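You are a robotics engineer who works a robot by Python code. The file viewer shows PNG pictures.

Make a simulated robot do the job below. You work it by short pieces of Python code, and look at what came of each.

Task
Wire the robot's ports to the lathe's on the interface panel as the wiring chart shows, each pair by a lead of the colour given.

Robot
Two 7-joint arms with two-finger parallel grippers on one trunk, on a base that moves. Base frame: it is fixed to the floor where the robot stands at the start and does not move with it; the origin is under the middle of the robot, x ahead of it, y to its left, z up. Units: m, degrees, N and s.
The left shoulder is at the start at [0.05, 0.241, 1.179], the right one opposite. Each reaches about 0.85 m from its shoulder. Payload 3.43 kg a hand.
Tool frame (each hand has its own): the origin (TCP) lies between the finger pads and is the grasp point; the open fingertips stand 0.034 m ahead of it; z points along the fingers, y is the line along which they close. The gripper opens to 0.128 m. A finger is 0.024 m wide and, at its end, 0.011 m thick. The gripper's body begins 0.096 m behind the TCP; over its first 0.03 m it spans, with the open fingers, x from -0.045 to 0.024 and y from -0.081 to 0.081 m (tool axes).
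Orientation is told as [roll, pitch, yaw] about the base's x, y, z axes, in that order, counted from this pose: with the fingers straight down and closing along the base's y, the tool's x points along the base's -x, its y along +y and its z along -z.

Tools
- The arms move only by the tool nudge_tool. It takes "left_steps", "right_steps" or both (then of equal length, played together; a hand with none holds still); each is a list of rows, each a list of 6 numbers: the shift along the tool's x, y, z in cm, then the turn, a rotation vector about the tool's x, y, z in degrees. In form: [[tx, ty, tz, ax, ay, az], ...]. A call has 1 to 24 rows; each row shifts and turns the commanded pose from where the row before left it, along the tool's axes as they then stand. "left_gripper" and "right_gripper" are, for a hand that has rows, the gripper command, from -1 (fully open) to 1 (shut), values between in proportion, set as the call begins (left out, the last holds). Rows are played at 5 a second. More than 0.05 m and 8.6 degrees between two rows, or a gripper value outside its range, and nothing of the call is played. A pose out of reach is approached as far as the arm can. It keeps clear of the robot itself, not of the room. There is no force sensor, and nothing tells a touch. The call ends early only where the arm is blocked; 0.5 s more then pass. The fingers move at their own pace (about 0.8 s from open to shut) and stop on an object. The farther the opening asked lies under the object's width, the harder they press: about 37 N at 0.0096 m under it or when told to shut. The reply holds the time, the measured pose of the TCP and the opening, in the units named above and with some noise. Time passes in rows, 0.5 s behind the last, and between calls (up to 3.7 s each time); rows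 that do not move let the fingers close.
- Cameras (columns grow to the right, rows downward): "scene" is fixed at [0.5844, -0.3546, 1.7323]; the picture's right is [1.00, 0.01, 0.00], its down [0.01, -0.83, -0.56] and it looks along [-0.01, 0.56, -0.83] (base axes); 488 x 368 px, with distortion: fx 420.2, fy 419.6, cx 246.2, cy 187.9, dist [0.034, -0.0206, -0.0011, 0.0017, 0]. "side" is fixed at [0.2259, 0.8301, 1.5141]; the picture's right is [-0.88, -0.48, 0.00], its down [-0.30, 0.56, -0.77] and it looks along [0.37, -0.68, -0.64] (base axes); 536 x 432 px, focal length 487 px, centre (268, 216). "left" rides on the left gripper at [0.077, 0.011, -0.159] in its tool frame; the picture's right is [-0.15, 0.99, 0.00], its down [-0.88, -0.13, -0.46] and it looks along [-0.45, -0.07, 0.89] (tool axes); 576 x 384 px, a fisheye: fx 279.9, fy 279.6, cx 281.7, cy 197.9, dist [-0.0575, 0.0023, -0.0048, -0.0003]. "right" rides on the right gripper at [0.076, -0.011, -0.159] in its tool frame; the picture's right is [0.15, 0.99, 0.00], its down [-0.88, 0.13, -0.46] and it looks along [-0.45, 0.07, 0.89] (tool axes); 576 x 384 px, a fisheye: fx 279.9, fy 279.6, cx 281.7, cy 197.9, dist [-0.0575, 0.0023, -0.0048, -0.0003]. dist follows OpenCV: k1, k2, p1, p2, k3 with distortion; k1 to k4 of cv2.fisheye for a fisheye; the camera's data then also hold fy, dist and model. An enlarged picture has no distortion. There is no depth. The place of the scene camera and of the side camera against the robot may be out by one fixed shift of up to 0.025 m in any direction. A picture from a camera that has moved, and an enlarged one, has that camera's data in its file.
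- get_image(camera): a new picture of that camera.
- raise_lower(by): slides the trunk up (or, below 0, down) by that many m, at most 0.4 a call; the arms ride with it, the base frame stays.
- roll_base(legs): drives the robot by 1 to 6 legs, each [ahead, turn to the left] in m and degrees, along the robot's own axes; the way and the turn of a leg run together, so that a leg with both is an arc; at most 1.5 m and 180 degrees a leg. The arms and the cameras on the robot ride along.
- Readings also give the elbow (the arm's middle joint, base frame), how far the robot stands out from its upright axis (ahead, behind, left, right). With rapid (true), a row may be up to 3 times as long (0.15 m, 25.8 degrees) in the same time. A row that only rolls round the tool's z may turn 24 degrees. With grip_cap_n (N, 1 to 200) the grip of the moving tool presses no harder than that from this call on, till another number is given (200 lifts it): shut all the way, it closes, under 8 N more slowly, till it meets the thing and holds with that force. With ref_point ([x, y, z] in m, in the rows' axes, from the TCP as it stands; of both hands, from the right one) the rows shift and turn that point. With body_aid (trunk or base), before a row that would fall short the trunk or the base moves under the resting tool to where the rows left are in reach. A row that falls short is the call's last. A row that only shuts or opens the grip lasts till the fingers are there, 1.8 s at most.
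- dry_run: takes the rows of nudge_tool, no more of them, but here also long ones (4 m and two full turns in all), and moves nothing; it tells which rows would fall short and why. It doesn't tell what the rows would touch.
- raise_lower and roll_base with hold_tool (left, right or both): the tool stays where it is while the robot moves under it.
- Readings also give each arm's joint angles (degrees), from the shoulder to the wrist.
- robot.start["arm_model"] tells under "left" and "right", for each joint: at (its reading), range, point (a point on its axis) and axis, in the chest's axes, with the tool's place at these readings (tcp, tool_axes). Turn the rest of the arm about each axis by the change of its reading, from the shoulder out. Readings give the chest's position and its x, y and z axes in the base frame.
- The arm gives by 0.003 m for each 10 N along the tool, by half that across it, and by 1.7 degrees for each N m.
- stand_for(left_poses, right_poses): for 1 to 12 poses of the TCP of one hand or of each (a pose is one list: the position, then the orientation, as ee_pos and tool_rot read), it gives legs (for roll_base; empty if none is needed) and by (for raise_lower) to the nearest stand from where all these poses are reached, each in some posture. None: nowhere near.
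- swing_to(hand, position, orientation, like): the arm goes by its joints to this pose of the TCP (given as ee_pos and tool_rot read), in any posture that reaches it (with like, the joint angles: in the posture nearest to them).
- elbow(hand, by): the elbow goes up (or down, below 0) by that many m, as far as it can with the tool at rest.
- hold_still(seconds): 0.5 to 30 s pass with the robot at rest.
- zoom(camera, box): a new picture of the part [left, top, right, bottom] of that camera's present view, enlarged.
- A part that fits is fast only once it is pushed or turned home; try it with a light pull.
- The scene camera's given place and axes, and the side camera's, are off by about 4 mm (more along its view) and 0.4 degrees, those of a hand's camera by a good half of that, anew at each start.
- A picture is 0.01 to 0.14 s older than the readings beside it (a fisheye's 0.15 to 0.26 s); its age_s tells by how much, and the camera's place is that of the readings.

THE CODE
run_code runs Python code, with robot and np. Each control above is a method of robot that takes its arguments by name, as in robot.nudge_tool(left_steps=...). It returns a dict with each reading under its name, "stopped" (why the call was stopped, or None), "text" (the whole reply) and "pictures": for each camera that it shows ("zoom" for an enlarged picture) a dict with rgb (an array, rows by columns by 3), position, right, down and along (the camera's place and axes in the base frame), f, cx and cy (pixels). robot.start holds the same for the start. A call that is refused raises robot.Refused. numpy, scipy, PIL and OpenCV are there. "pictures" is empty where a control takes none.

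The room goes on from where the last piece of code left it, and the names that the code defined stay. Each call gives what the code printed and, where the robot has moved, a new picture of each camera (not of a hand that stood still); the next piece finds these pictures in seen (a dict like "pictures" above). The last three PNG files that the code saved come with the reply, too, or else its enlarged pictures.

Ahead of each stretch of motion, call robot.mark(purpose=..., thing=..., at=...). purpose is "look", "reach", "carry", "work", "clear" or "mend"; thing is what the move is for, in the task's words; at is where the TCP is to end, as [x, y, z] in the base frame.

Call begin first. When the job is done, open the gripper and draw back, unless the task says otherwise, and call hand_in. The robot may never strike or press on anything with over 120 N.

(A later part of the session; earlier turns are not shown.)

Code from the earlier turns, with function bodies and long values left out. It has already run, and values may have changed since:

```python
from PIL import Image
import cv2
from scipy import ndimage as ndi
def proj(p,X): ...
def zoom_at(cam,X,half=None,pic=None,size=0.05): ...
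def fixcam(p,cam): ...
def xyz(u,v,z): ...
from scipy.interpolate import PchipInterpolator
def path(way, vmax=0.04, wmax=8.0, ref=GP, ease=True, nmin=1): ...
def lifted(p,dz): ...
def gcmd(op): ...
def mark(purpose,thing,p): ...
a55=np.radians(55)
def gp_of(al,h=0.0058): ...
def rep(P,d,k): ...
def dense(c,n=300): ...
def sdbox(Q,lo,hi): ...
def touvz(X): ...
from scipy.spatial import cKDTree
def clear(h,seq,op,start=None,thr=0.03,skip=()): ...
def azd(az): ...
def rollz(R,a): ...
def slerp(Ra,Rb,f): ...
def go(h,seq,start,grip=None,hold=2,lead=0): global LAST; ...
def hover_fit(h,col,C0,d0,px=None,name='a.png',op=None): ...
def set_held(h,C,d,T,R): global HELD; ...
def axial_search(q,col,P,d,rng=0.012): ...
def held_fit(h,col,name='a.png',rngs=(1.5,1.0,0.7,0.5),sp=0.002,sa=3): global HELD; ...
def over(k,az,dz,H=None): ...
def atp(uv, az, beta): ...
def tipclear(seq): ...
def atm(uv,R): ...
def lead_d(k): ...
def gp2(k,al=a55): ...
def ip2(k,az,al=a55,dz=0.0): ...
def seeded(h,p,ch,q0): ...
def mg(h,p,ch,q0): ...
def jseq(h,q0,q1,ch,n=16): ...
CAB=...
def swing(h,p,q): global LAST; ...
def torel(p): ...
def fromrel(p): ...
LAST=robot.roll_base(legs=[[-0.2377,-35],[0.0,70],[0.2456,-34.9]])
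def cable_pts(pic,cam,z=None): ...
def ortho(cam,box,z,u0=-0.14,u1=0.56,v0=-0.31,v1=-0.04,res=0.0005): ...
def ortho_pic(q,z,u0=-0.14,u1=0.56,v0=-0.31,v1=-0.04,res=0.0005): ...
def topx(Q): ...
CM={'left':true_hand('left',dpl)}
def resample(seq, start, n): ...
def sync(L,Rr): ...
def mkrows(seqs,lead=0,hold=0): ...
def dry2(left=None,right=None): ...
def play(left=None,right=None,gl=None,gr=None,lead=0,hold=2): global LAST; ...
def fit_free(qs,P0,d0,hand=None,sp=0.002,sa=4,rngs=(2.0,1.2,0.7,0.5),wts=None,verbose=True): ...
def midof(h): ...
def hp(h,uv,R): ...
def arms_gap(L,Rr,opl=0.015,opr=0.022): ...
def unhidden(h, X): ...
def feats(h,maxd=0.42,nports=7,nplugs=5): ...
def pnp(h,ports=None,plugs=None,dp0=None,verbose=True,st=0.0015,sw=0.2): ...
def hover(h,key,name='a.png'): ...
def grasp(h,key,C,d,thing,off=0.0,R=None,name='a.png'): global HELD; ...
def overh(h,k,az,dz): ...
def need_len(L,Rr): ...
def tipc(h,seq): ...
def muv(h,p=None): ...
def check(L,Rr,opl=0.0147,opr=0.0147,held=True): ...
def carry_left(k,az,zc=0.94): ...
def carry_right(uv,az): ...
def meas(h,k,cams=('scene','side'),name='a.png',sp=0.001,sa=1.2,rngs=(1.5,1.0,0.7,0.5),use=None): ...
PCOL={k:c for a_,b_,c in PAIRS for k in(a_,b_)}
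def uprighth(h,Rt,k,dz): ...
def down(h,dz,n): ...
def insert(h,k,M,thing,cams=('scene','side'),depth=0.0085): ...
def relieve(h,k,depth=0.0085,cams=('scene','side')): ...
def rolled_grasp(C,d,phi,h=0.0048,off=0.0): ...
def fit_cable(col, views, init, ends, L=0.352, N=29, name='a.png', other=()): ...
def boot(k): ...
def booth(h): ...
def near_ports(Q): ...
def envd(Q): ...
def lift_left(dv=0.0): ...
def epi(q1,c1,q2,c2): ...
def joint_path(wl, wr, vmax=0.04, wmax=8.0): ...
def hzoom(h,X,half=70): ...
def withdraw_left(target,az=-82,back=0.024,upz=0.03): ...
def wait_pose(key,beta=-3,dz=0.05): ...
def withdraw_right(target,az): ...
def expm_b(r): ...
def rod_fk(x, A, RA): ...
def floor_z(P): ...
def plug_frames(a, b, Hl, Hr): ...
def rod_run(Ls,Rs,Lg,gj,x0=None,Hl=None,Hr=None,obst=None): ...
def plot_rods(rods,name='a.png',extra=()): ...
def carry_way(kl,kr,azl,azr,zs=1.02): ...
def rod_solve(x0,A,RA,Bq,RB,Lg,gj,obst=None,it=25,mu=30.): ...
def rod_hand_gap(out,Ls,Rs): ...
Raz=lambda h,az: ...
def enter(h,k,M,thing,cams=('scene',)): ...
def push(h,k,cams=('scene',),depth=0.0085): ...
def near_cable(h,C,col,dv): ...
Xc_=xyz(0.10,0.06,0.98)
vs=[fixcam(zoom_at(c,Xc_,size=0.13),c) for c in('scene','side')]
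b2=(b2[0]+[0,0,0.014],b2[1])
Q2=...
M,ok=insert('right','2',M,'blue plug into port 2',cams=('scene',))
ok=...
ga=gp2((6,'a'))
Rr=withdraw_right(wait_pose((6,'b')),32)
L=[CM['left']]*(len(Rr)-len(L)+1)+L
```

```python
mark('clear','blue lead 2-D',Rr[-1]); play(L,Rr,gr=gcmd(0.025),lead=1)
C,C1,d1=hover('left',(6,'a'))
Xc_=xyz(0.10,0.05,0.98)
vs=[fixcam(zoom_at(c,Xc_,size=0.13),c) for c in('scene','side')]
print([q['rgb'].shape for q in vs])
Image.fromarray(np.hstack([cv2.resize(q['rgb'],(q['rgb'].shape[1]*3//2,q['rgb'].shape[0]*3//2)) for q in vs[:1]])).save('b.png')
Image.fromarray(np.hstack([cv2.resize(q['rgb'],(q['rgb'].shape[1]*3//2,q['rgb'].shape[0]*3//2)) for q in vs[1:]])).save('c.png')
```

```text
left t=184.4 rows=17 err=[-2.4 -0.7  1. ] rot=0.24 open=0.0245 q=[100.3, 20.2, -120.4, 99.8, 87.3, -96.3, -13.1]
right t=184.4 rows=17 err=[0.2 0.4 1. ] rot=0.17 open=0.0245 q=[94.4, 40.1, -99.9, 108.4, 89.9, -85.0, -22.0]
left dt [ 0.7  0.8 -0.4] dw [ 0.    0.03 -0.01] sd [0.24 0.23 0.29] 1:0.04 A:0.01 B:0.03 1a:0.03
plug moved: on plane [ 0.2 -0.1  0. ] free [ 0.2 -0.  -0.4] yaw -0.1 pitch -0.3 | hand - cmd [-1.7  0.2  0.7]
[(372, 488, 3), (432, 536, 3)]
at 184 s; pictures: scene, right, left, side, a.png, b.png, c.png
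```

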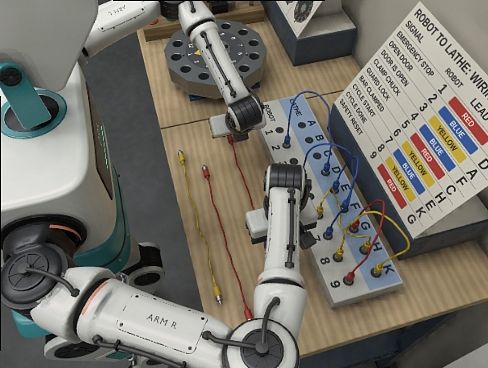

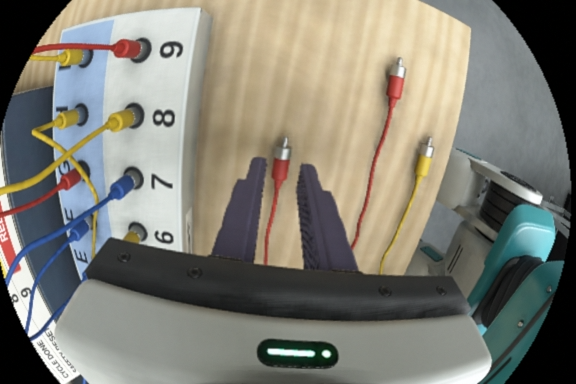

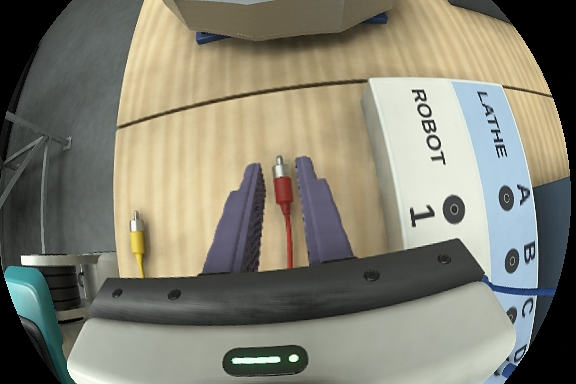

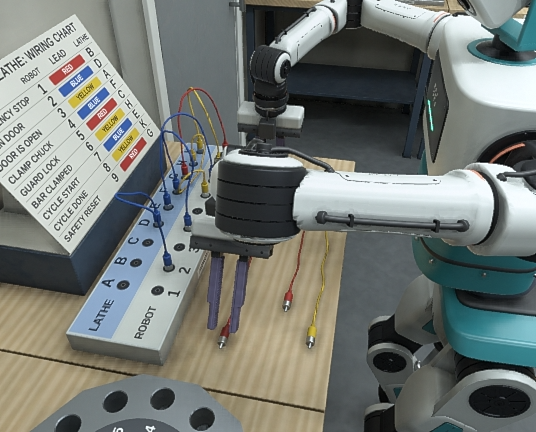

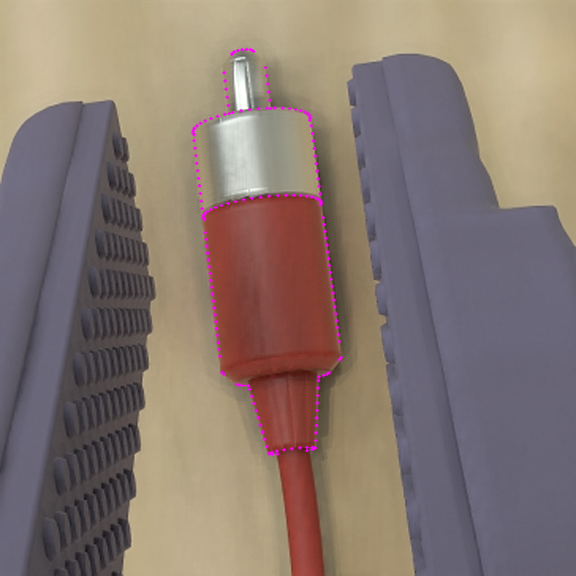

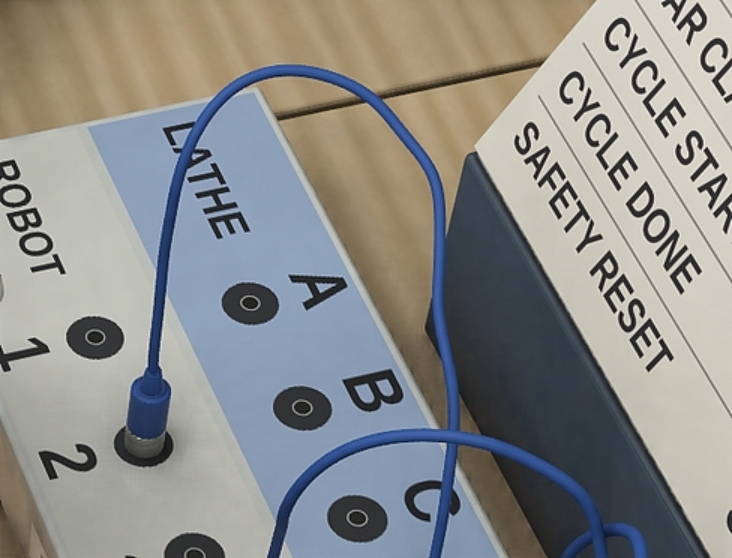

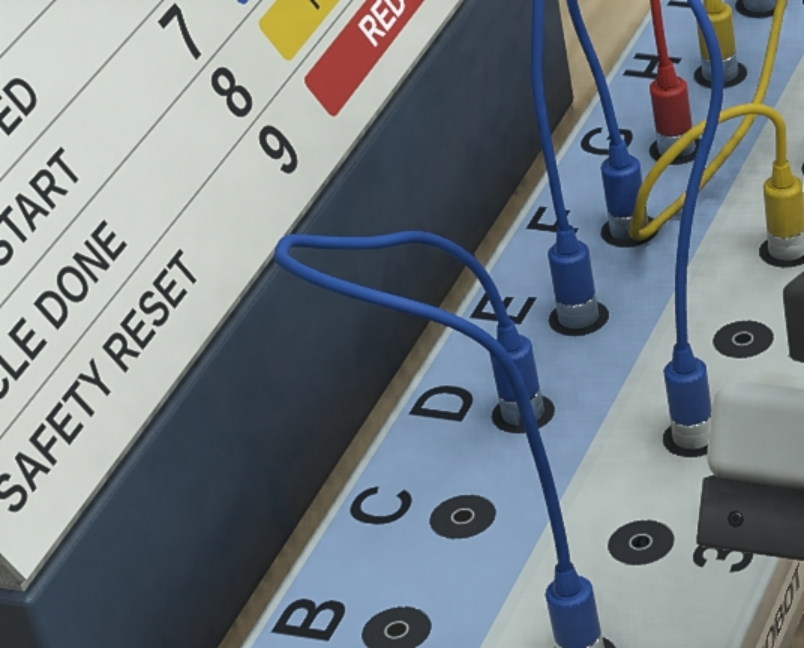

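```python
def ray_(q,uv):
    d=(uv[:,:1]-q['cx'])/q['f']*np.array(q['right'])+(uv[:,1:]-q['cy'])/q['f']*np.array(q['down'])+np.array(q['along']); return d/np.linalg.norm(d,axis=1,keepdims=True)
def trace3d(vs,t1,t2,ends,sc=1.5,n=120,L=0.35):
    E=[xyz(*e[0]) for e in ends]; ts=[]
    for q,t in zip(vs,(t1,t2)):
        pe=proj(q,np.array(E)); t=np.vstack([pe[0],np.array(t,float)/sc,pe[1]]); s=np.r_[0,np.cumsum(np.linalg.norm(np.diff(t,axis=0),axis=1)+1e-6)]
        ts.append(PchipInterpolator(s,t)(np.linspace(0,s[-1],n)))
    a,b=ray_(vs[0],ts[0]),ray_(vs[1],ts[1]); p0,p1=np.array(vs[0]['position']),np.array(vs[1]['position']); w=p0-p1
    ab=a@b.T; aw=(a@w)[:,None]; bw=(b@w)[None]; s=(ab*bw-aw)/(1-ab**2); t=(bw-ab*aw)/(1-ab**2)
    X0=p0+s[...,None]*a[:,None]; X1=p1+t[...,None]*b[None]; X=(X0+X1)/2; Dm=np.linalg.norm(X0-X1,axis=2)
    cost=np.full((n,n),np.inf); cost[0,0]=0; bk={}
    for i in range(n):
        for j in range(n):
            for di,dj in((1,1),(1,0),(0,1),(2,1),(1,2)):
                if i-di>=0 and j-dj>=0:
                    l=np.linalg.norm(X[i,j]-X[i-di,j-dj]); c=cost[i-di,j-dj]+l*(1+(Dm[i,j]/0.002)**2)
                    if c<cost[i,j]: cost[i,j]=c; bk[i,j]=(i-di,j-dj)
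    ij=(n-1,n-1); Pq=[X[ij]]
    while ij!=(0,0): ij=bk[ij]; Pq.append(X[ij])
    Q=touvz(np.array(Pq[::-1])); Q[1:-1]=ndi.gaussian_filter1d(Q,2,axis=0,mode='nearest')[1:-1]; print('length',np.linalg.norm(np.diff(Q,axis=0),axis=1).sum().round(3)); return dense(Q,29)
t1=[(160,280),(172,200),(195,135),(235,87),(285,70),(340,80),(385,110),(425,160),(440,220),(438,300),(450,370),(453,430),(445,490),(436,555)]
t2=[(552,500),(533,425),(510,365),(470,328),(400,305),(330,285),(290,268),(280,252),(295,240),(350,243),(410,237),(460,250),(490,290)]
Q2=trace3d(vs,t1,t2,[boot('2'),boot('D')]); print(Q2[::2].round(3)); CAB['2D']=Q2; plot_rods([Q2],'a.png')
for az in(-86,-82,-78): print('C',az,clear('left',[overh('left','C',az,0.0005)],0.023))
```

```text
length 0.349
[[ 0.056  0.     0.925]
 [ 0.055 -0.     0.95 ]
 [ 0.053 -0.     0.975]
 [ 0.051  0.001  1.   ]
 [ 0.046  0.007  1.023]
 [ 0.038  0.024  1.039]
 [ 0.039  0.048  1.043]
 [ 0.052  0.068  1.038]
 [ 0.071  0.081  1.028]
 [ 0.091  0.082  1.014]
 [ 0.111  0.077  1.   ]
 [ 0.132  0.074  0.987]
 [ 0.15   0.07   0.971]
 [ 0.162  0.066  0.949]
 [ 0.168  0.064  0.925]]
C -86 fing-panel 5mm@0, fing-plugs 24mm@0, fing-2D 29mm@0, body-chart 24mm@0, body-2D 25mm@0, cam-panel 25mm@0 (of 1)
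C -82 fing-panel 5mm@0, fing-plugs 20mm@0, fing-2D 25mm@0, body-2D 22mm@0, cam-panel 25mm@0 (of 1)
C -78 fing-panel 5mm@0, fing-plugs 16mm@0, fing-2D 20mm@0, body-2D 18mm@0, cam-panel 25mm@0 (of 1)
at 184 s; pictures: a.png
```

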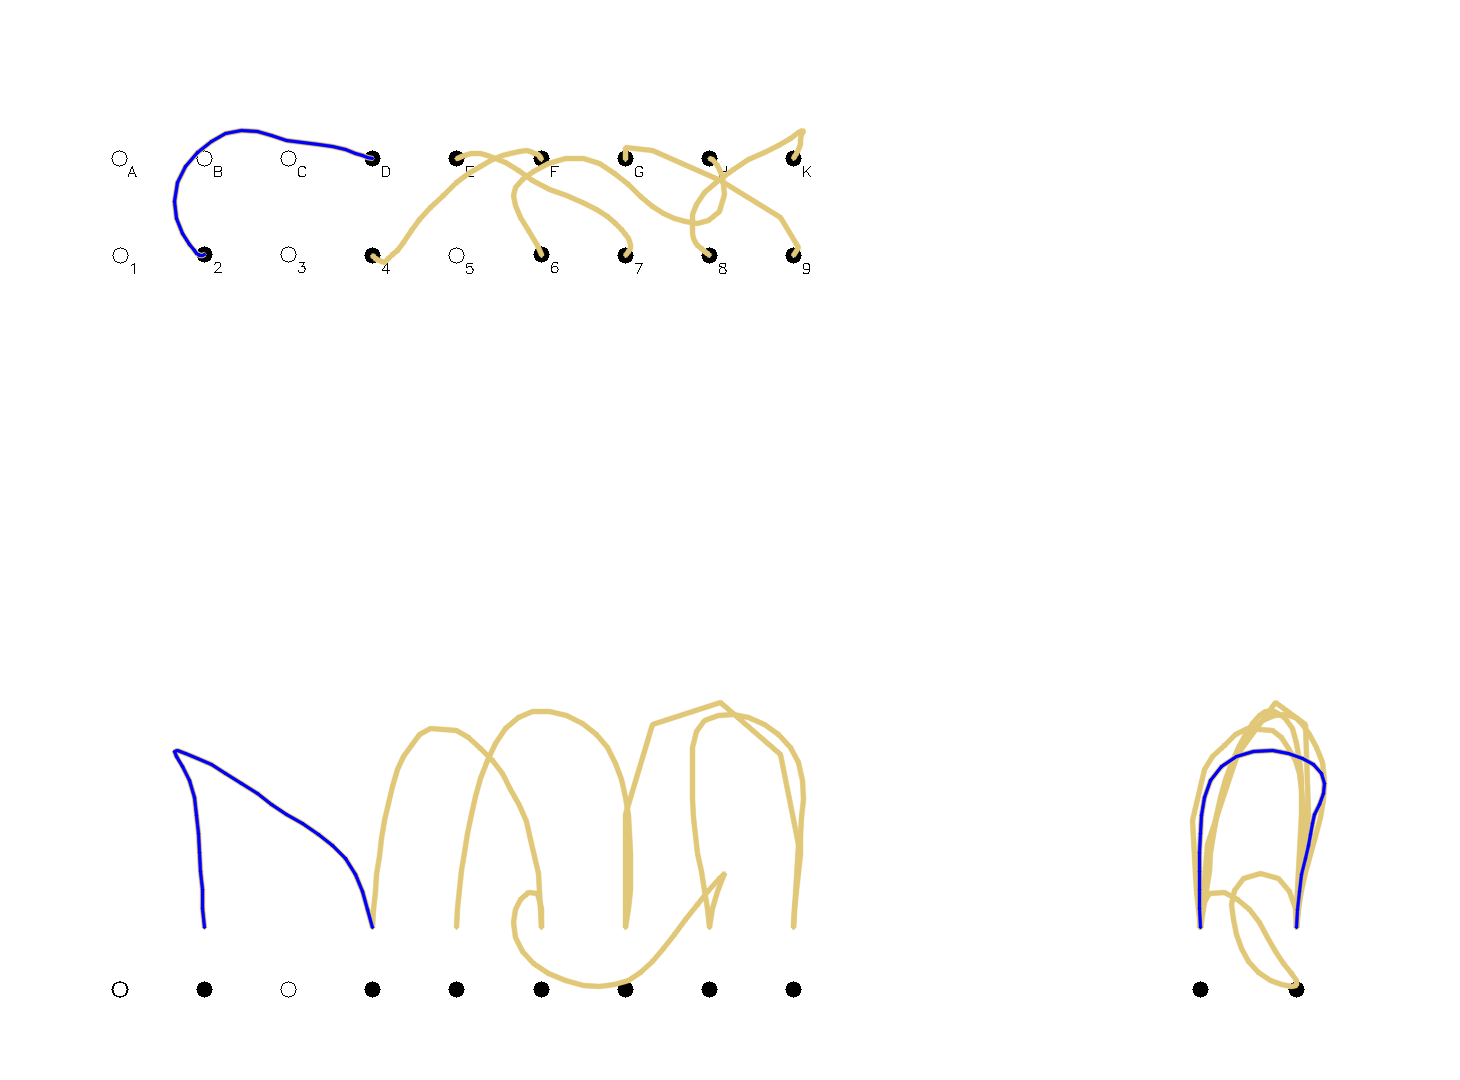

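```python
grasp('left',(6,'a'),C,d1,'red lead for 5-C')
gb=gp2((6,'b'))
L=lift_left(0.0); Rr=path([CM['right'],lifted(gb,0.022)],ref=gp_of(a55))
check(L,Rr,0.0147,0.025,held='left')
assert 0.0125<LAST['left_opening']<0.015 and min(arms_gap(L,Rr,0.0147,0.025))>60
mark('reach','red lead for 5-C',Rr[-1]); play(L,Rr)
C,C1,d1=hover('right',(6,'b'),name='c.png')
```

```text
fing-table 2mm@1 (of 2)
left t=185.3 rows=2 err=[ 0.6 -1.9  0.1] rot=0.29 open=0.0245 q=[97.5, 19.1, -121.3, 98.2, 85.4, -94.8, -12.2]
t 186.0 opening 0.0134 None
n [85] med res 0.069
held: planned [10.7  0.  42.5] [0.819 0.    0.574] seen [11.1 -0.1 42.6] [ 0.817 -0.007  0.576] h 6.1 sA 24.5 alpha 54.8
rows 7 6 every row is in reach
 L fing-table 5mm@0 (of 7) {'table': 14}
 R fing-table 24mm@5 (of 6) 
 gap [126, 116, 104, 110, 118, 125, 132]
left t=187.9 rows=9 err=[ 1.7 -1.6  1.2] rot=0.17 open=0.0134 q=[99.4, 50.9, -108.5, 110.0, 94.6, -73.2, -32.9]
right t=187.9 rows=9 err=[ 1.3 -1.9  1.6] rot=0.22 open=0.0245 q=[95.8, 11.3, -113.6, 92.4, 88.9, -101.7, -10.5]
right dt [-0.5  2.1 -1. ] dw [0.07 0.03 0.02] sd [0.62 0.71 1.01] 1b:0.10 3b:0.12
plug moved: on plane [ 1.2 -0.   0. ] free [1.  0.2 0.4] yaw -1.1 pitch -0.4 | hand - cmd [0.8 0.2 0.6]
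at 188 s; pictures: scene, right, left, side, a.png, c.png
```

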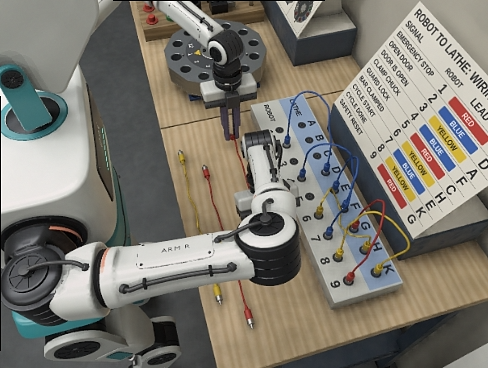

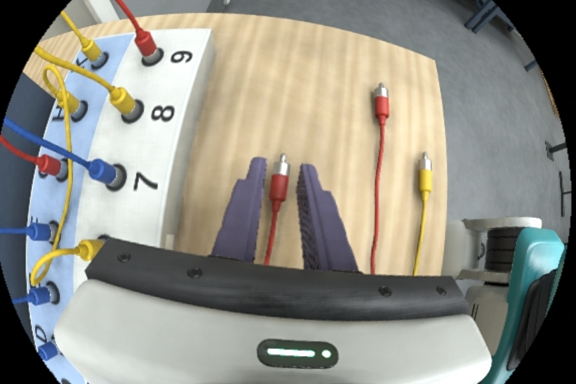

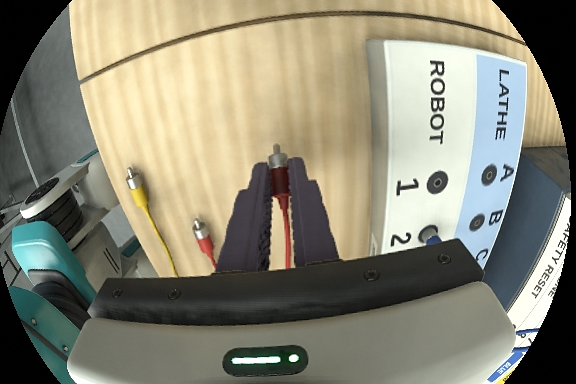

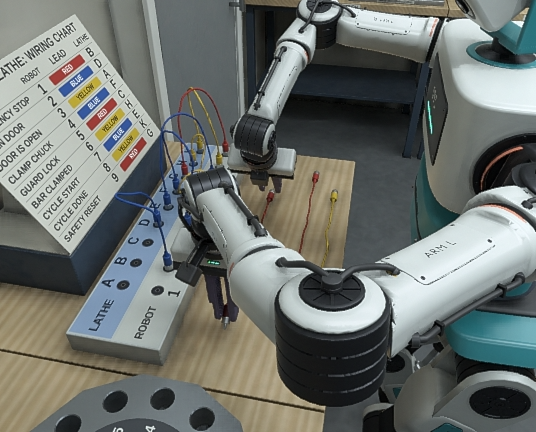

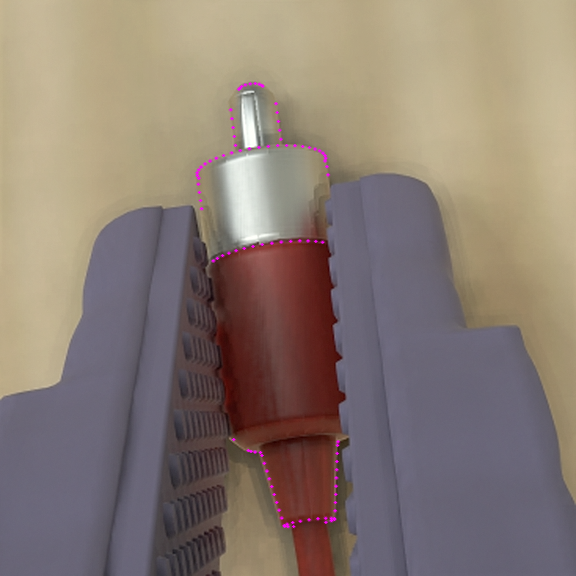

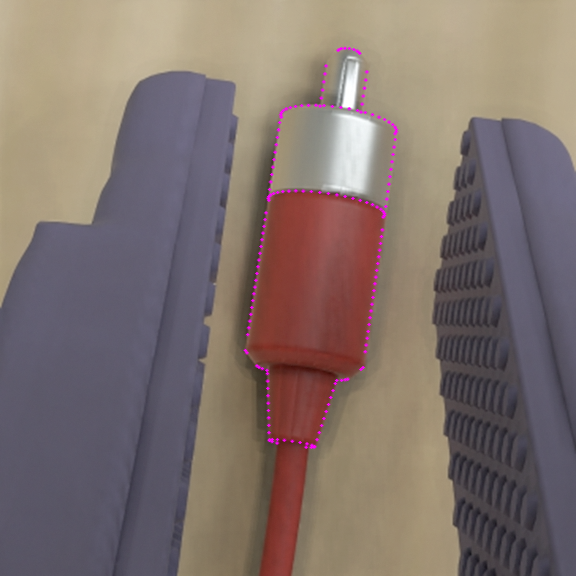

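```python
grasp('right',(6,'b'),C,d1,'red lead for 5-C')
pl=muv('left'); pr=muv('right'); Rl0=CM['left'][1]; Rr0=CM['right'][1]; print(pl,pr)
eL=overh('left','C',-83,0.0155); eR=overh('right','5',22,0.0165); Rle=eL[1]
wl=[CM['left'],hp('left',pl+[.012,0.002,.015],slerp(Rl0,Rle,.1)),hp('left',(0.0,-0.085,0.975),slerp(Rl0,Rle,.45)),hp('left',(0.0,-0.015,1.025),slerp(Rl0,Rle,.85)),hp('left',(0.003,0.055,1.018),Raz('left',-78)),hp('left',(0.04,0.086,0.98),Raz('left',-78)),hp('left',(0.085,0.078,0.958),Raz('left',-81)),hp('left',(0.109,0.066,0.94),Rle),eL]
wr=[CM['right'],hp('right',pr+[-0.006,0,.022],slerp(Rr0,Raz('right',50),.08)),hp('right',(0.295,-0.125,0.955),slerp(Rr0,Raz('right',50),.45)),hp('right',(0.255,-0.10,1.0),slerp(Rr0,Raz('right',46),.85)),hp('right',(0.222,-0.062,1.012),Raz('right',38)),hp('right',(0.22,-0.035,1.0),Raz('right',30)),hp('right',(0.223,-0.015,0.972),Raz('right',24)),hp('right',(0.2246,-0.003,0.943),eR[1]),eR]
L,Rr=joint_path(wl,wr); check(L,Rr)
x,out=rod_run([CM['left']]*3+L,[CM['right']]*3+Rr,0.1,0.7); out=out[3:]
print(rod_hand_gap(out,L,Rr)); plot_rods(out[::-2][::-1],'b.png')
for k in('2D','4F','7E'): print(k,[int(1000*cKDTree(dense(CAB[k],200)).query(dense(P,100))[0].min()) for P in out])
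```

```text
fing-table 2mm@1 (of 2)
right t=188.8 rows=2 err=[-0.9 -1.9  0.2] rot=0.18 open=0.0245 q=[93.2, 10.5, -114.9, 90.5, 87.1, -100.3, -9.7]
t 189.5 opening 0.0135 None
n [84] med res 0.045
held: planned [10.7  0.  42.5] [0.819 0.    0.574] seen [10.8  0.1 42.6] [0.818 0.012 0.575] h 5.8 sA 24.3 alpha 54.9
[-0.0154 -0.1294  0.8797] [ 0.3513 -0.13    0.8454]
rows 19 19 every row is in reach
 L fing-panel 21mm@18, fing-plugs 29mm@18, fing-2D 29mm@13, body-chart2 16mm@14, body-2D 8mm@18 (of 19) {'table': 28, 'panel': [81, 76, 70, 67, 69, 73, 80, 88, 98, 106, 110, 109, 107, 98, 74, 54, 37, 19, 6]}
 R fing-table 6mm@0, fing-panel 21mm@18, fing-plugs 26mm@18, fing-6H 28mm@18 (of 19) {'table': 17, 'panel': [84, 84, 85, 88, 93, 96, 99, 100, 101, 102, 102, 101, 99, 97, 89, 73, 47, 20, 7]}
 gap [148, 187, 226, 253, 271, 280, 272, 267, 261, 256, 249, 239, 229, 217, 199, 165, 125, 104, 101]
 cable needed [328, 317, 308, 299, 291, 284, 282, 283, 285, 287, 288, 287, 285, 279, 261, 228, 187, 166, 163]
{'left': [52, 51, 49, 48, 48, 48, 49, 49, 50, 50, 50, 50, 50, 49, 48, 47, 46, 45, 45], 'right': [50, 50, 48, 46, 46, 46, 46, 47, 49, 50, 50, 50, 51, 51, 50, 49, 47, 46, 46]}
2D [124, 103, 88, 87, 89, 87, 83, 77, 71, 63, 52, 42, 36, 33, 21, 3, 7, 11, 11]
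4F [131, 88, 61, 62, 77, 89, 97, 102, 104, 105, 104, 99, 88, 69, 55, 42, 32, 24, 15]
7E [145, 135, 130, 131, 134, 140, 142, 142, 142, 141, 141, 141, 133, 119, 106, 91, 76, 66, 64]
at 190 s; pictures: scene, right, side, a.png, b.png
```

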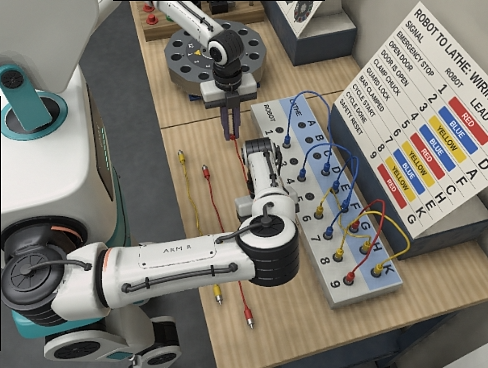

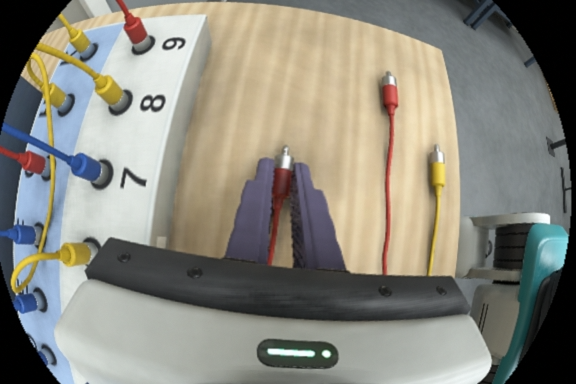

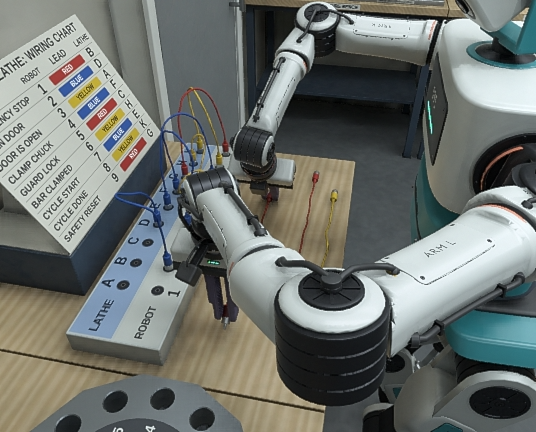

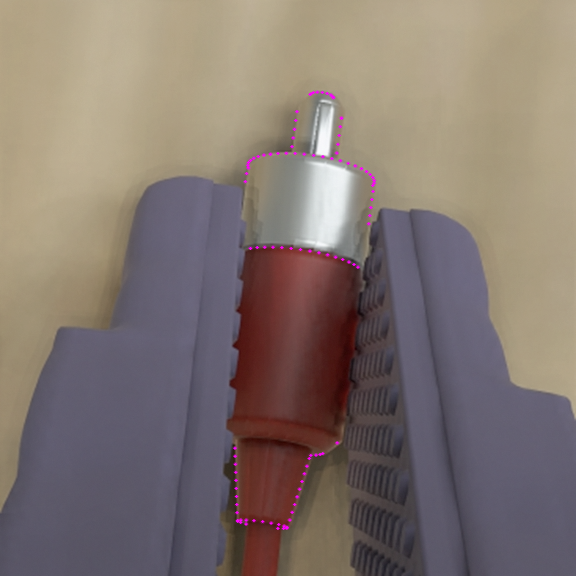

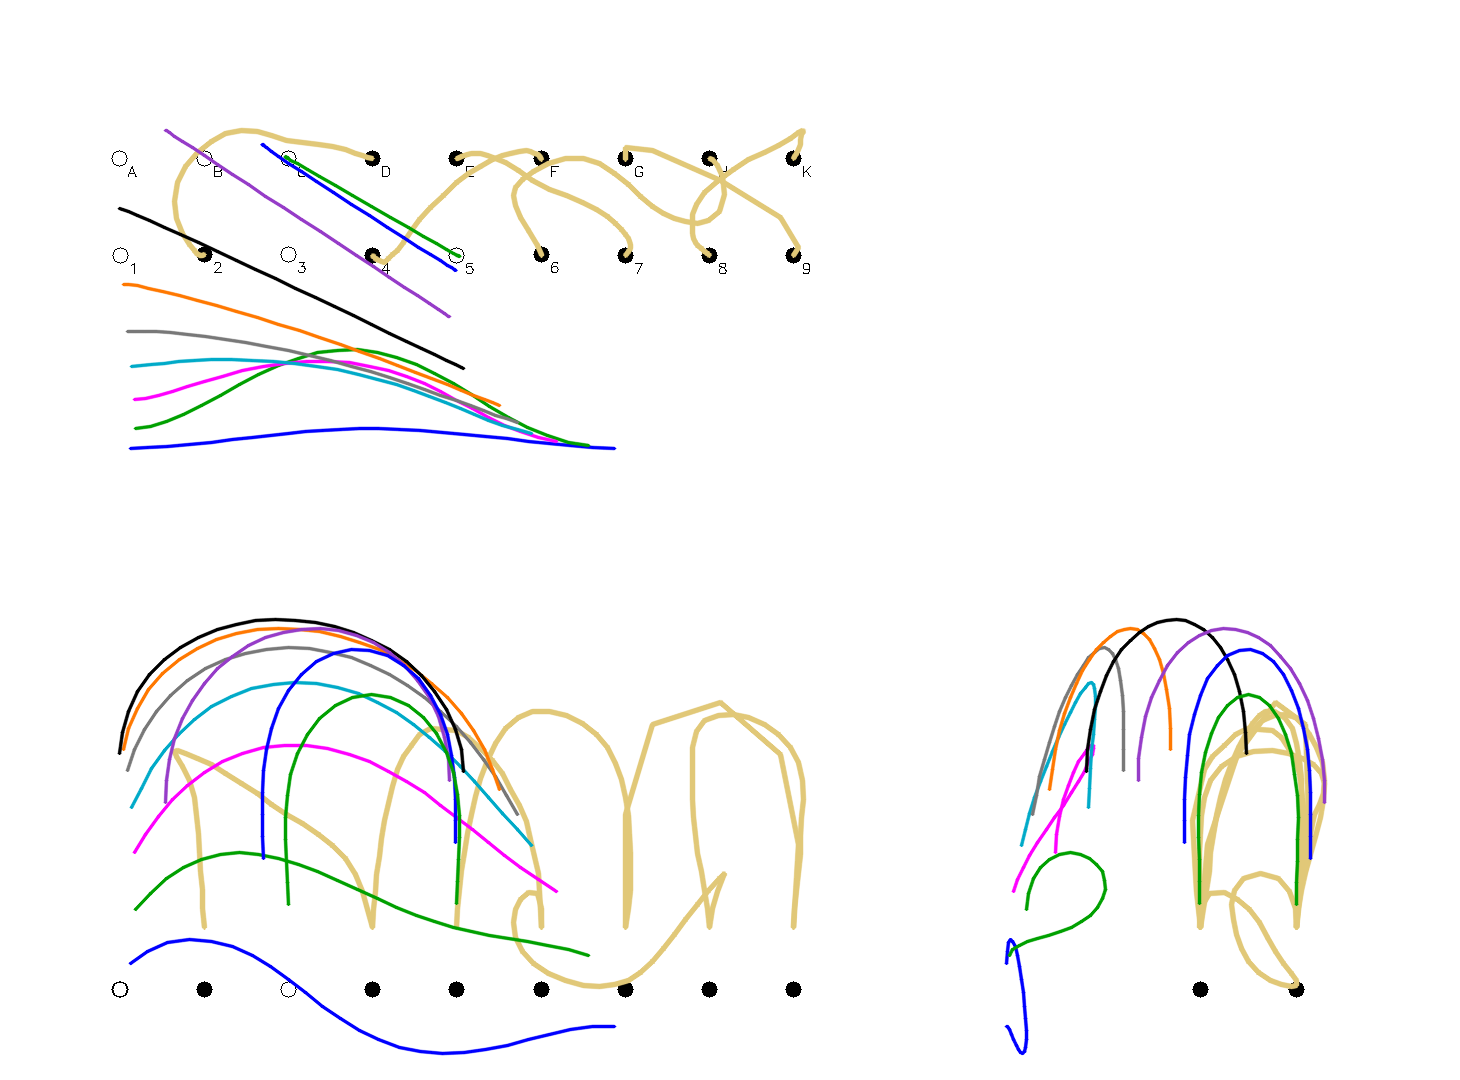

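```python
wl[4]=hp('left',(0.003,0.055,1.018),Raz('left',-74)); wl[5]=hp('left',(0.04,0.084,0.98),Raz('left',-74)); wl[6]=hp('left',(0.085,0.077,0.958),Raz('left',-79))
L,Rr=joint_path(wl,wr); check(L,Rr)
assert 'every row' in dry2(L,Rr)
mark('carry','red lead for 5-C',L[-1]); play(L,Rr,hold=3)
M=meas('left','C',cams=('scene',))
Xc_=xyz(0.13,0.04,0.99)
vs=[fixcam(zoom_at(c,Xc_,size=0.14),c) for c in('scene','side')]
Image.fromarray(np.hstack([cv2.resize(q['rgb'],(int(q['rgb'].shape[1]*720/q['rgb'].shape[0]),720)) for q in vs])).save('c.png')
```

```text
rows 19 19 every row is in reach
 L fing-panel 21mm@18, fing-plugs 29mm@18, fing-2D 29mm@13, body-chart2 28mm@14, body-2D 8mm@18 (of 19) {'table': 28, 'panel': [81, 76, 70, 67, 69, 73, 80, 88, 97, 106, 110, 109, 107, 99, 75, 54, 37, 19, 6]}
 R fing-table 6mm@0, fing-panel 21mm@18, fing-plugs 26mm@18, fing-6H 28mm@18 (of 19) {'table': 17, 'panel': [84, 84, 85, 88, 93, 96, 99, 100, 101, 102, 102, 101, 99, 97, 89, 74, 47, 20, 7]}
 gap [148, 187, 226, 252, 271, 280, 272, 267, 262, 256, 249, 239, 228, 217, 198, 165, 125, 104, 101]
 cable needed [328, 317, 308, 299, 291, 285, 282, 283, 285, 287, 288, 287, 285, 279, 261, 228, 187, 166, 163]
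left t=194.0 rows=22 err=[-0.5 -1.3  0.4] rot=0.28 open=0.0134 q=[77.8, 32.3, -88.0, 54.7, 139.0, -60.3, -80.7]
right t=194.0 rows=22 err=[-0.2 -1.3  0.4] rot=0.44 open=0.0134 q=[73.5, 37.0, -93.3, 118.8, 19.0, -63.7, 76.3]
left dt [ 0.5  1.7 -2. ] dw [-0.02  0.01 -0.11] sd [0.12 0.22 0.15] A:0.05 1:0.07 B:0.10 C:0.04 3:0.13
 rigid tip-port uvz mm [-0.05  0.26  4.46] tilt(u,v) deg [-0.  -0.2] sleeve gap 13.92
 hand  tip-port uvz mm [-0.27  0.16  4.56] tilt(u,v) deg [-0.3  0. ] sleeve gap 14.01
 all   tip-port uvz mm [-0.96  0.1   4.7 ] tilt(u,v) deg [-0.4 -0.2] sleeve gap 14.16 ['scene']
at 194 s; pictures: scene, right, left, side, a.png, c.png
```

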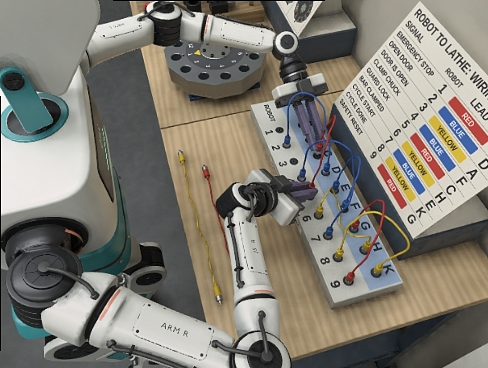

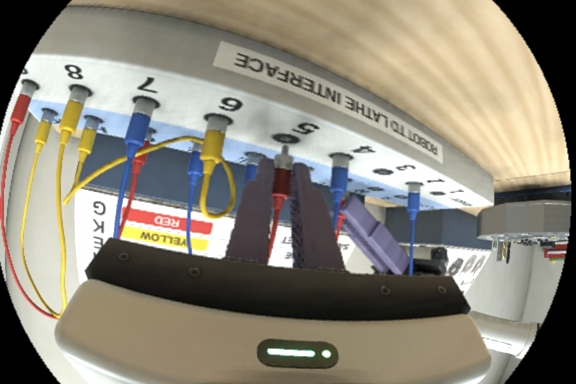

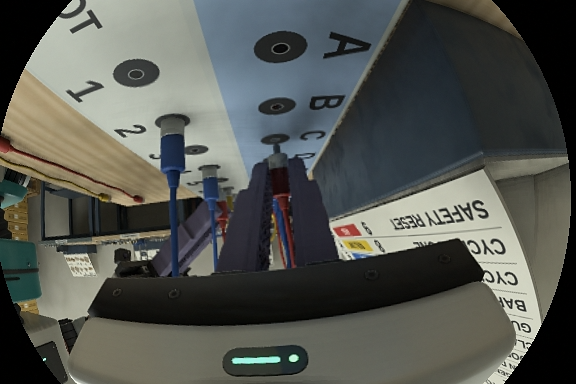

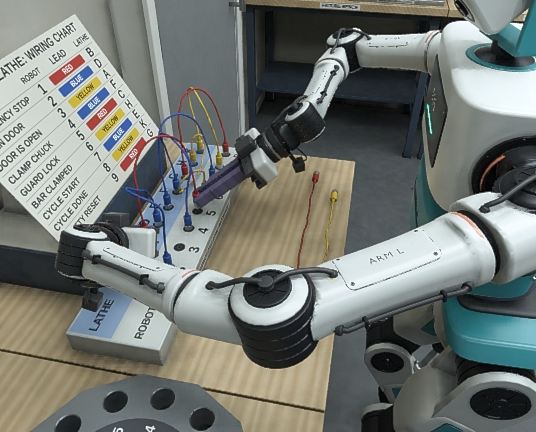

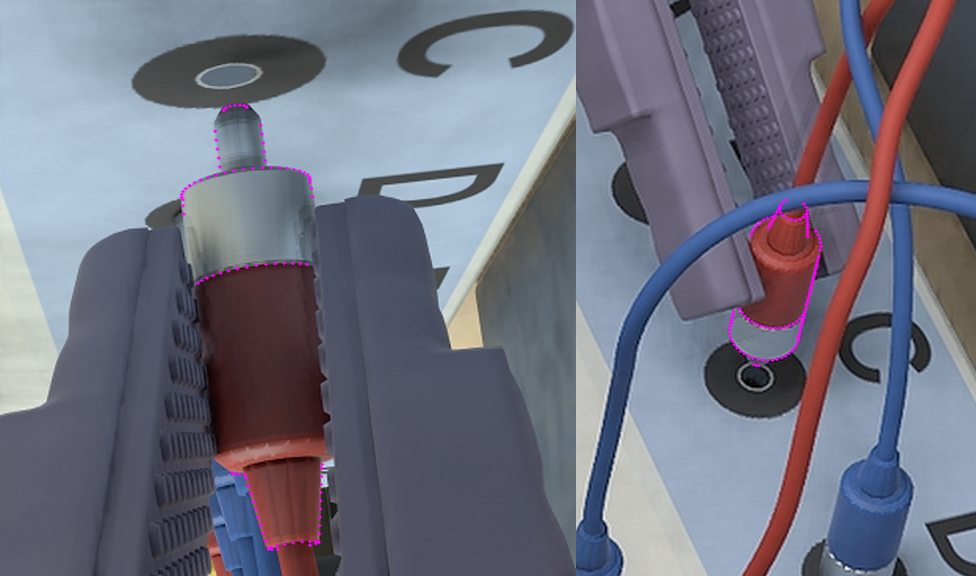

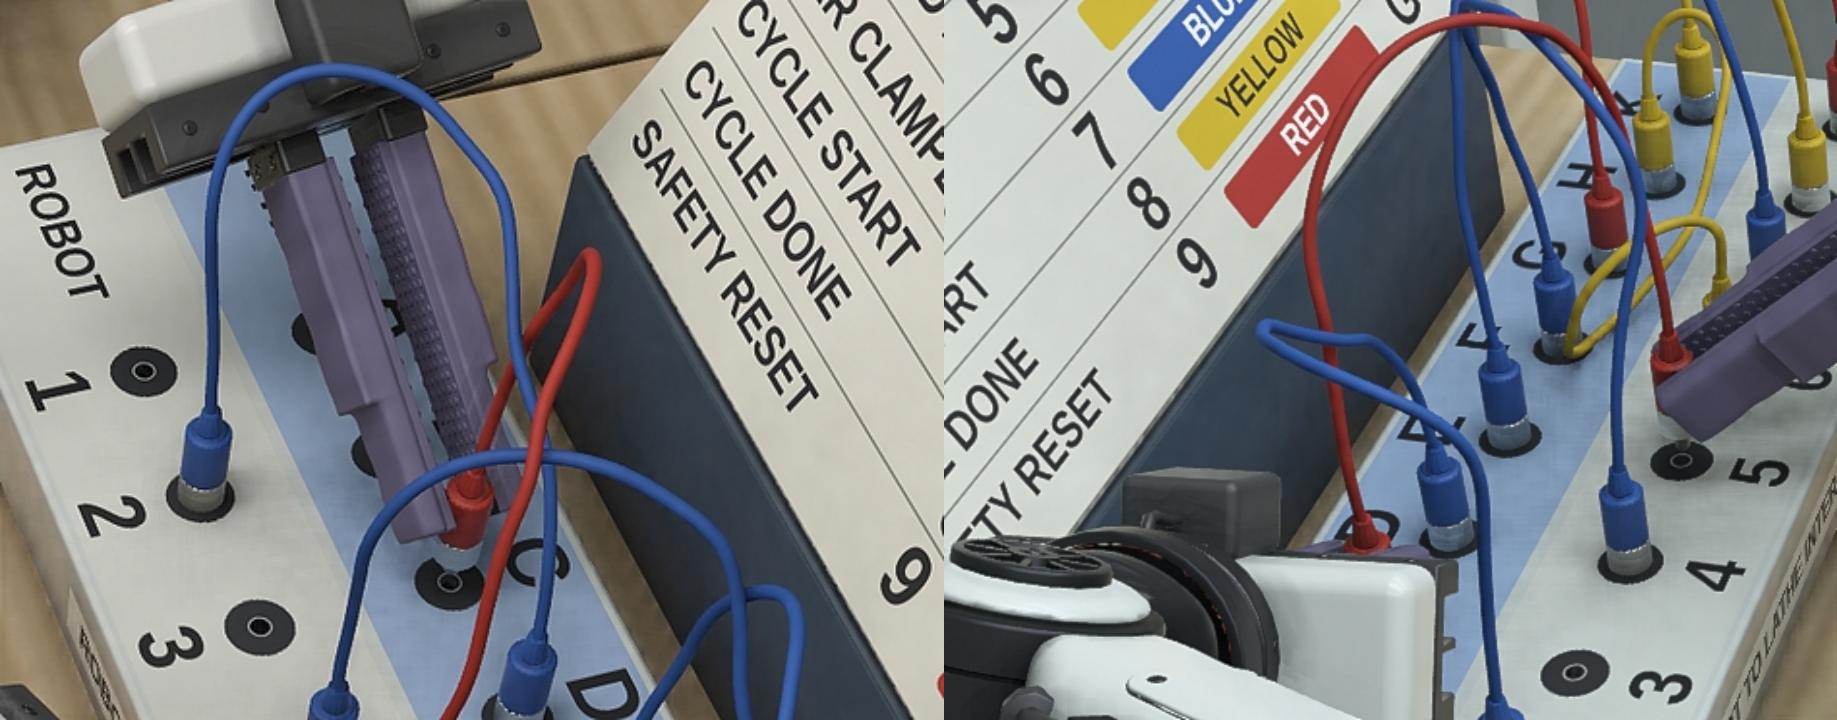

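```python
M,ok=insert('left','C',M,'red plug into port C',cams=('scene',)); print(ok)
if ok: ok=relieve('left','C',cams=('scene',))
if ok: M=meas('right','5',cams=('scene','side'),name='c.png')
```

```text
left t=195.2 rows=5 err=[ 0.2 -1.5  4.8] rot=0.54 open=0.0134 q=[76.3, 31.9, -87.0, 53.8, 139.3, -60.1, -82.3]
left dt [-0.2  1.2 -1.5] dw [ 0.12 -0.04 -0.09] sd [0.11 0.23 0.15] A:0.04 1:0.05 B:0.03 3:0.05 5:0.02
 rigid tip-port uvz mm [ 0.42 -0.22 -2.43] tilt(u,v) deg [0.6 0.2] sleeve gap 7.02
 hand  tip-port uvz mm [ 0.57 -0.17 -2.49] tilt(u,v) deg [0.4 0.4] sleeve gap 6.96
 all   tip-port uvz mm [ 0.01 -0.16 -2.42] tilt(u,v) deg [0.  0.2] sleeve gap 7.03 ['scene']
left t=196.7 rows=7 err=[-1.3 -1.8  9.1] rot=0.88 open=0.0134 q=[75.1, 31.4, -86.3, 52.5, 139.4, -60.4, -83.5]
left dt [ 1.   1.6 -0.6] dw [ 0.04  0.07 -0.12] sd [0.1  0.24 0.14] A:0.06 1:0.02 B:0.08 3:0.04 5:0.03
 rigid tip-port uvz mm [ 0.27 -0.17 -9.07] tilt(u,v) deg [0.8 0.1] sleeve gap 0.38
 hand  tip-port uvz mm [ 0.93 -0.04 -9.07] tilt(u,v) deg [1.1 0.4] sleeve gap 0.38
 all   tip-port uvz mm [ 0.25  0.04 -8.99] tilt(u,v) deg [0.4 0.4] sleeve gap 0.46 ['scene']
True
left t=197.6 rows=4 err=[-0.2 -1.5 -0.3] rot=0.17 open=0.0134 q=[75.8, 31.7, -86.6, 53.5, 138.3, -60.1, -82.1]
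left dt [ 0.5  1.4 -0.7] dw [ 0.05 -0.02 -0.05] sd [0.1  0.24 0.15] A:0.03 1:0.04 B:0.05 3:0.13 5:0.05
 rigid tip-port uvz mm [ 0.21 -0.19 -9.  ] tilt(u,v) deg [-0.1 -0.1] sleeve gap 0.45
 hand  tip-port uvz mm [ 0.88 -0.04 -9.03] tilt(u,v) deg [0.2 0.2] sleeve gap 0.43
 all   tip-port uvz mm [ 0.17  0.03 -8.95] tilt(u,v) deg [-0.6  0.3] sleeve gap 0.50 ['scene']
holds
right dt [-0.7  0.6 -1. ] dw [0.05 0.01 0.03] sd [0.44 0.39 0.26] 5:0.03 3:0.03 B:0.04 1:0.04 A:0.07
 rigid tip-port uvz mm [-0.3  -0.32  6.44] tilt(u,v) deg [-0.1 -0.2] sleeve gap 15.89
 hand  tip-port uvz mm [-0.23 -0.33  6.43] tilt(u,v) deg [ 0.4 -0.1] sleeve gap 15.88
 all   tip-port uvz mm [ 0.19 -0.98  6.53] tilt(u,v) deg [ 0.6 -0.5] sleeve gap 15.98 ['scene', 'side']
at 198 s; pictures: scene, left, side, a.png, b.png, c.png
```

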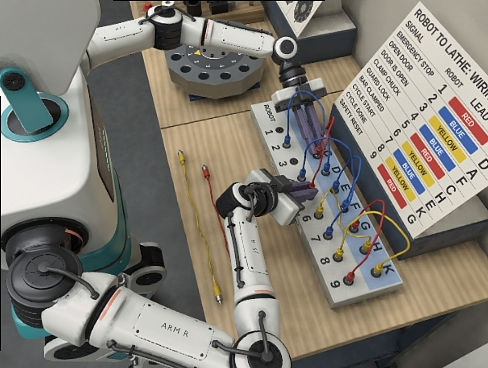

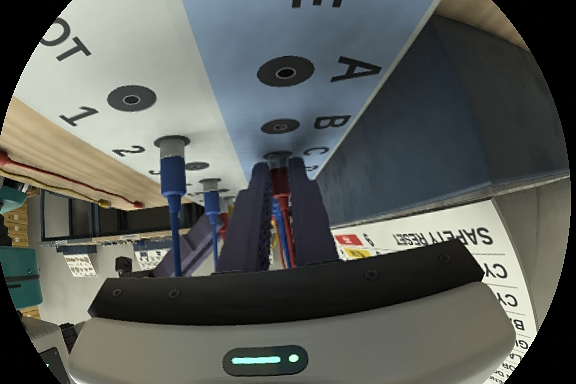

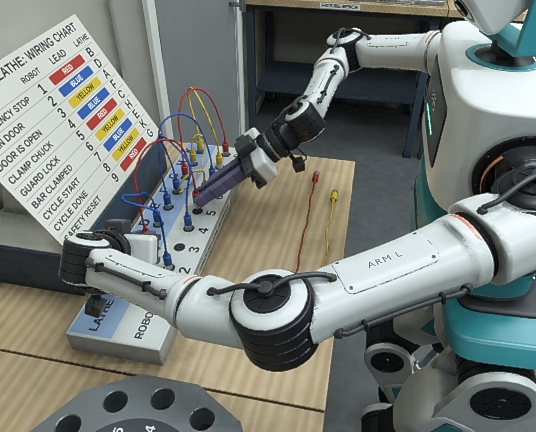

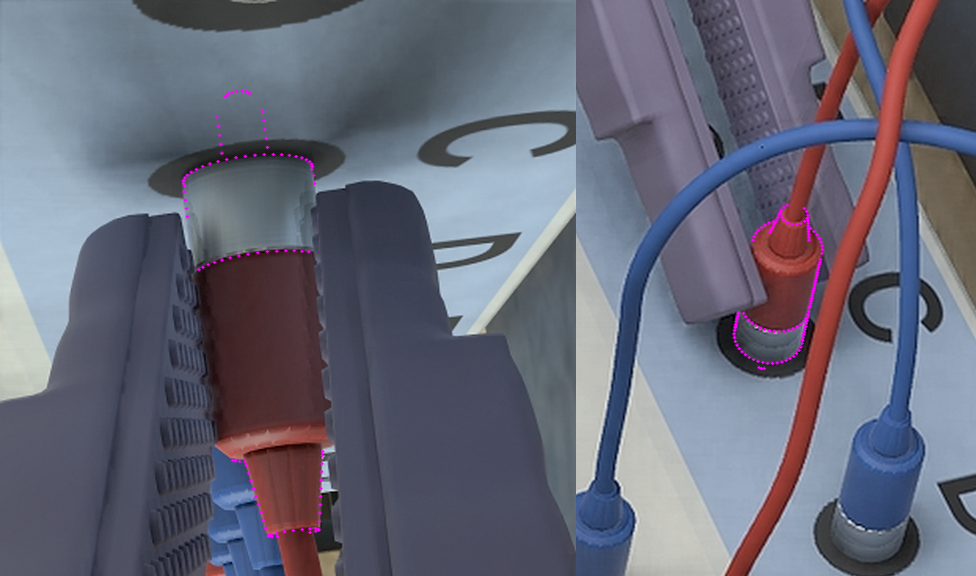

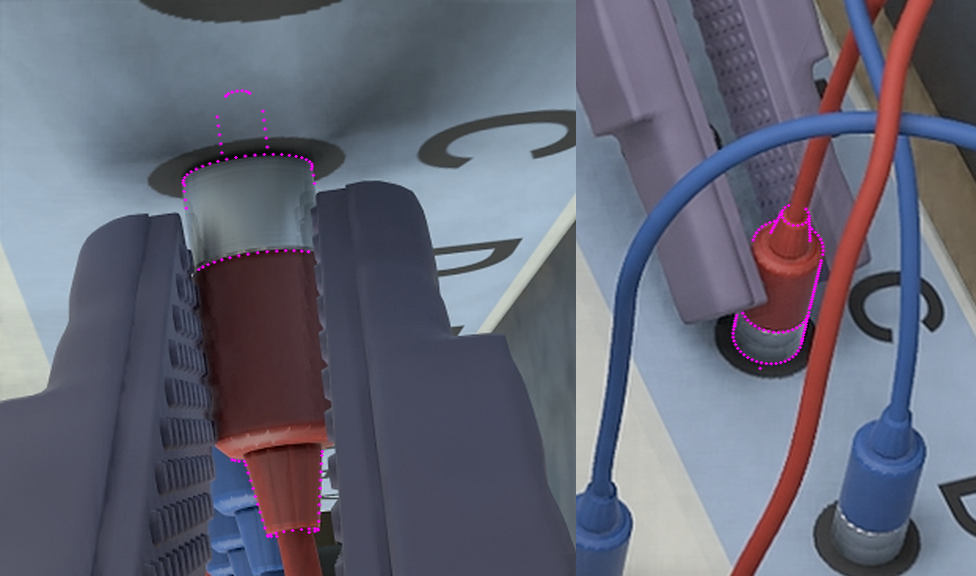

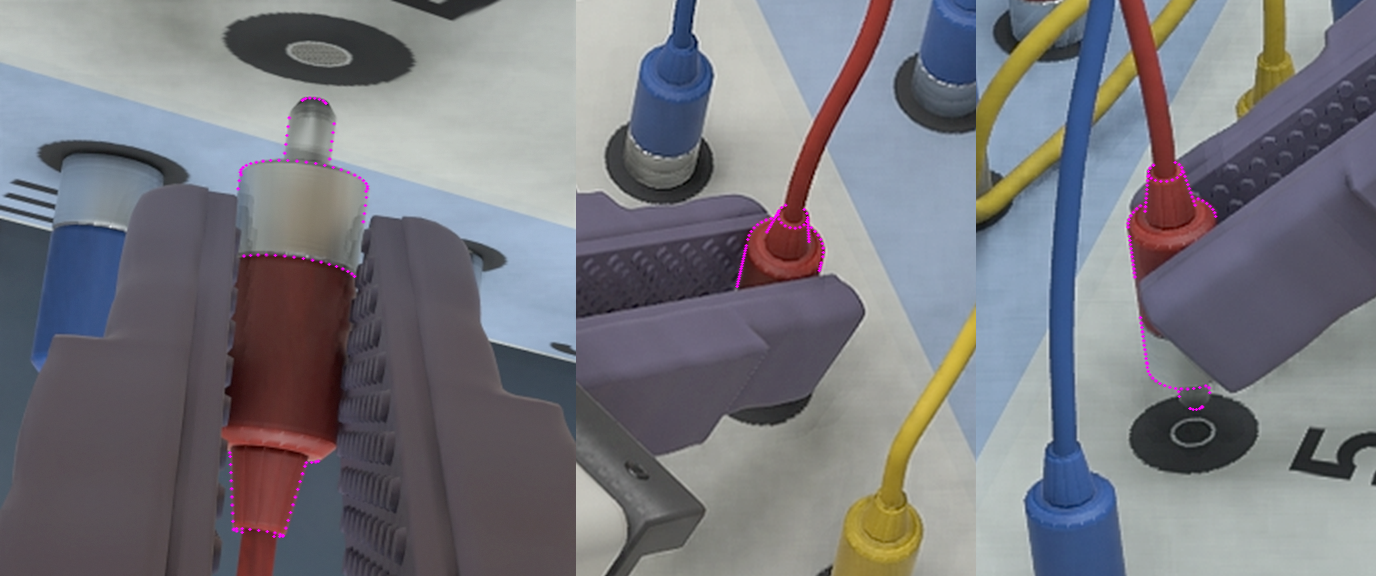

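```python
M,ok=insert('right','5',M,'red plug into port 5',cams=('scene','side')); print(ok)
if ok: ok=relieve('right','5',cams=('scene','side'))
Xc_=xyz(0.13,0.04,0.99)
vs=[fixcam(zoom_at(c,Xc_,size=0.14),c) for c in('scene','side')]
Image.fromarray(np.hstack([cv2.resize(q['rgb'],(int(q['rgb'].shape[1]*720/q['rgb'].shape[0]),720)) for q in vs])).save('c.png')
```

```text
right t=198.7 rows=5 err=[-0.8 -1.7  3.8] rot=0.49 open=0.0134 q=[71.5, 37.0, -93.6, 118.2, 15.5, -62.9, 77.3]
right dt [0.6 1.4 0.3] dw [-0.1  -0.12 -0.02] sd [0.45 0.62 0.36] 3:0.04 B:0.01 1:0.03 A:0.07
 rigid tip-port uvz mm [ 0.02 -0.02 -1.72] tilt(u,v) deg [0.2 0.4] sleeve gap 7.73
 hand  tip-port uvz mm [-0.17  0.34 -1.84] tilt(u,v) deg [0.2 0.5] sleeve gap 7.61
 all   tip-port uvz mm [-0.14  0.25 -1.83] tilt(u,v) deg [0.  0.8] sleeve gap 7.62 ['scene', 'side']
right t=200.2 rows=7 err=[-0.6 -1.8  8.8] rot=1.02 open=0.0134 q=[70.1, 36.9, -93.8, 117.7, 13.4, -62.5, 77.9]
right dt [ 0.6  1.  -0.3] dw [0.03 0.01 0.02] sd [0.45 0.62 0.34] 3:0.05 B:0.06 1:0.02 A:0.02
 rigid tip-port uvz mm [ 0.04 -0.04 -8.97] tilt(u,v) deg [0. 1.] sleeve gap 0.48
 hand  tip-port uvz mm [-0.29  0.57 -8.99] tilt(u,v) deg [-0.   1.4] sleeve gap 0.46
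 all   tip-port uvz mm [-0.17  0.32 -8.93] tilt(u,v) deg [-0.1  1.3] sleeve gap 0.52 ['scene', 'side']
True
right t=201.1 rows=4 err=[-0.9  0.3 -0.6] rot=0.29 open=0.0134 q=[71.1, 36.7, -94.3, 117.5, 15.0, -62.5, 77.7]
right dt [ 0.6 -0.2 -0.6] dw [ 0.08 -0.01  0.08] sd [0.45 0.63 0.35] 3:0.03 B:0.08 1:0.03 A:0.09
 rigid tip-port uvz mm [-0.1   0.27 -9.15] tilt(u,v) deg [0.3 0.1] sleeve gap 0.30
 hand  tip-port uvz mm [-0.41  0.87 -9.18] tilt(u,v) deg [0.2 0.4] sleeve gap 0.27
 all   tip-port uvz mm [-0.11  0.32 -9.03] tilt(u,v) deg [0.2 0.5] sleeve gap 0.43 ['scene', 'side']
holds
at 201 s; pictures: scene, right, side, a.png, b.png, c.png
```

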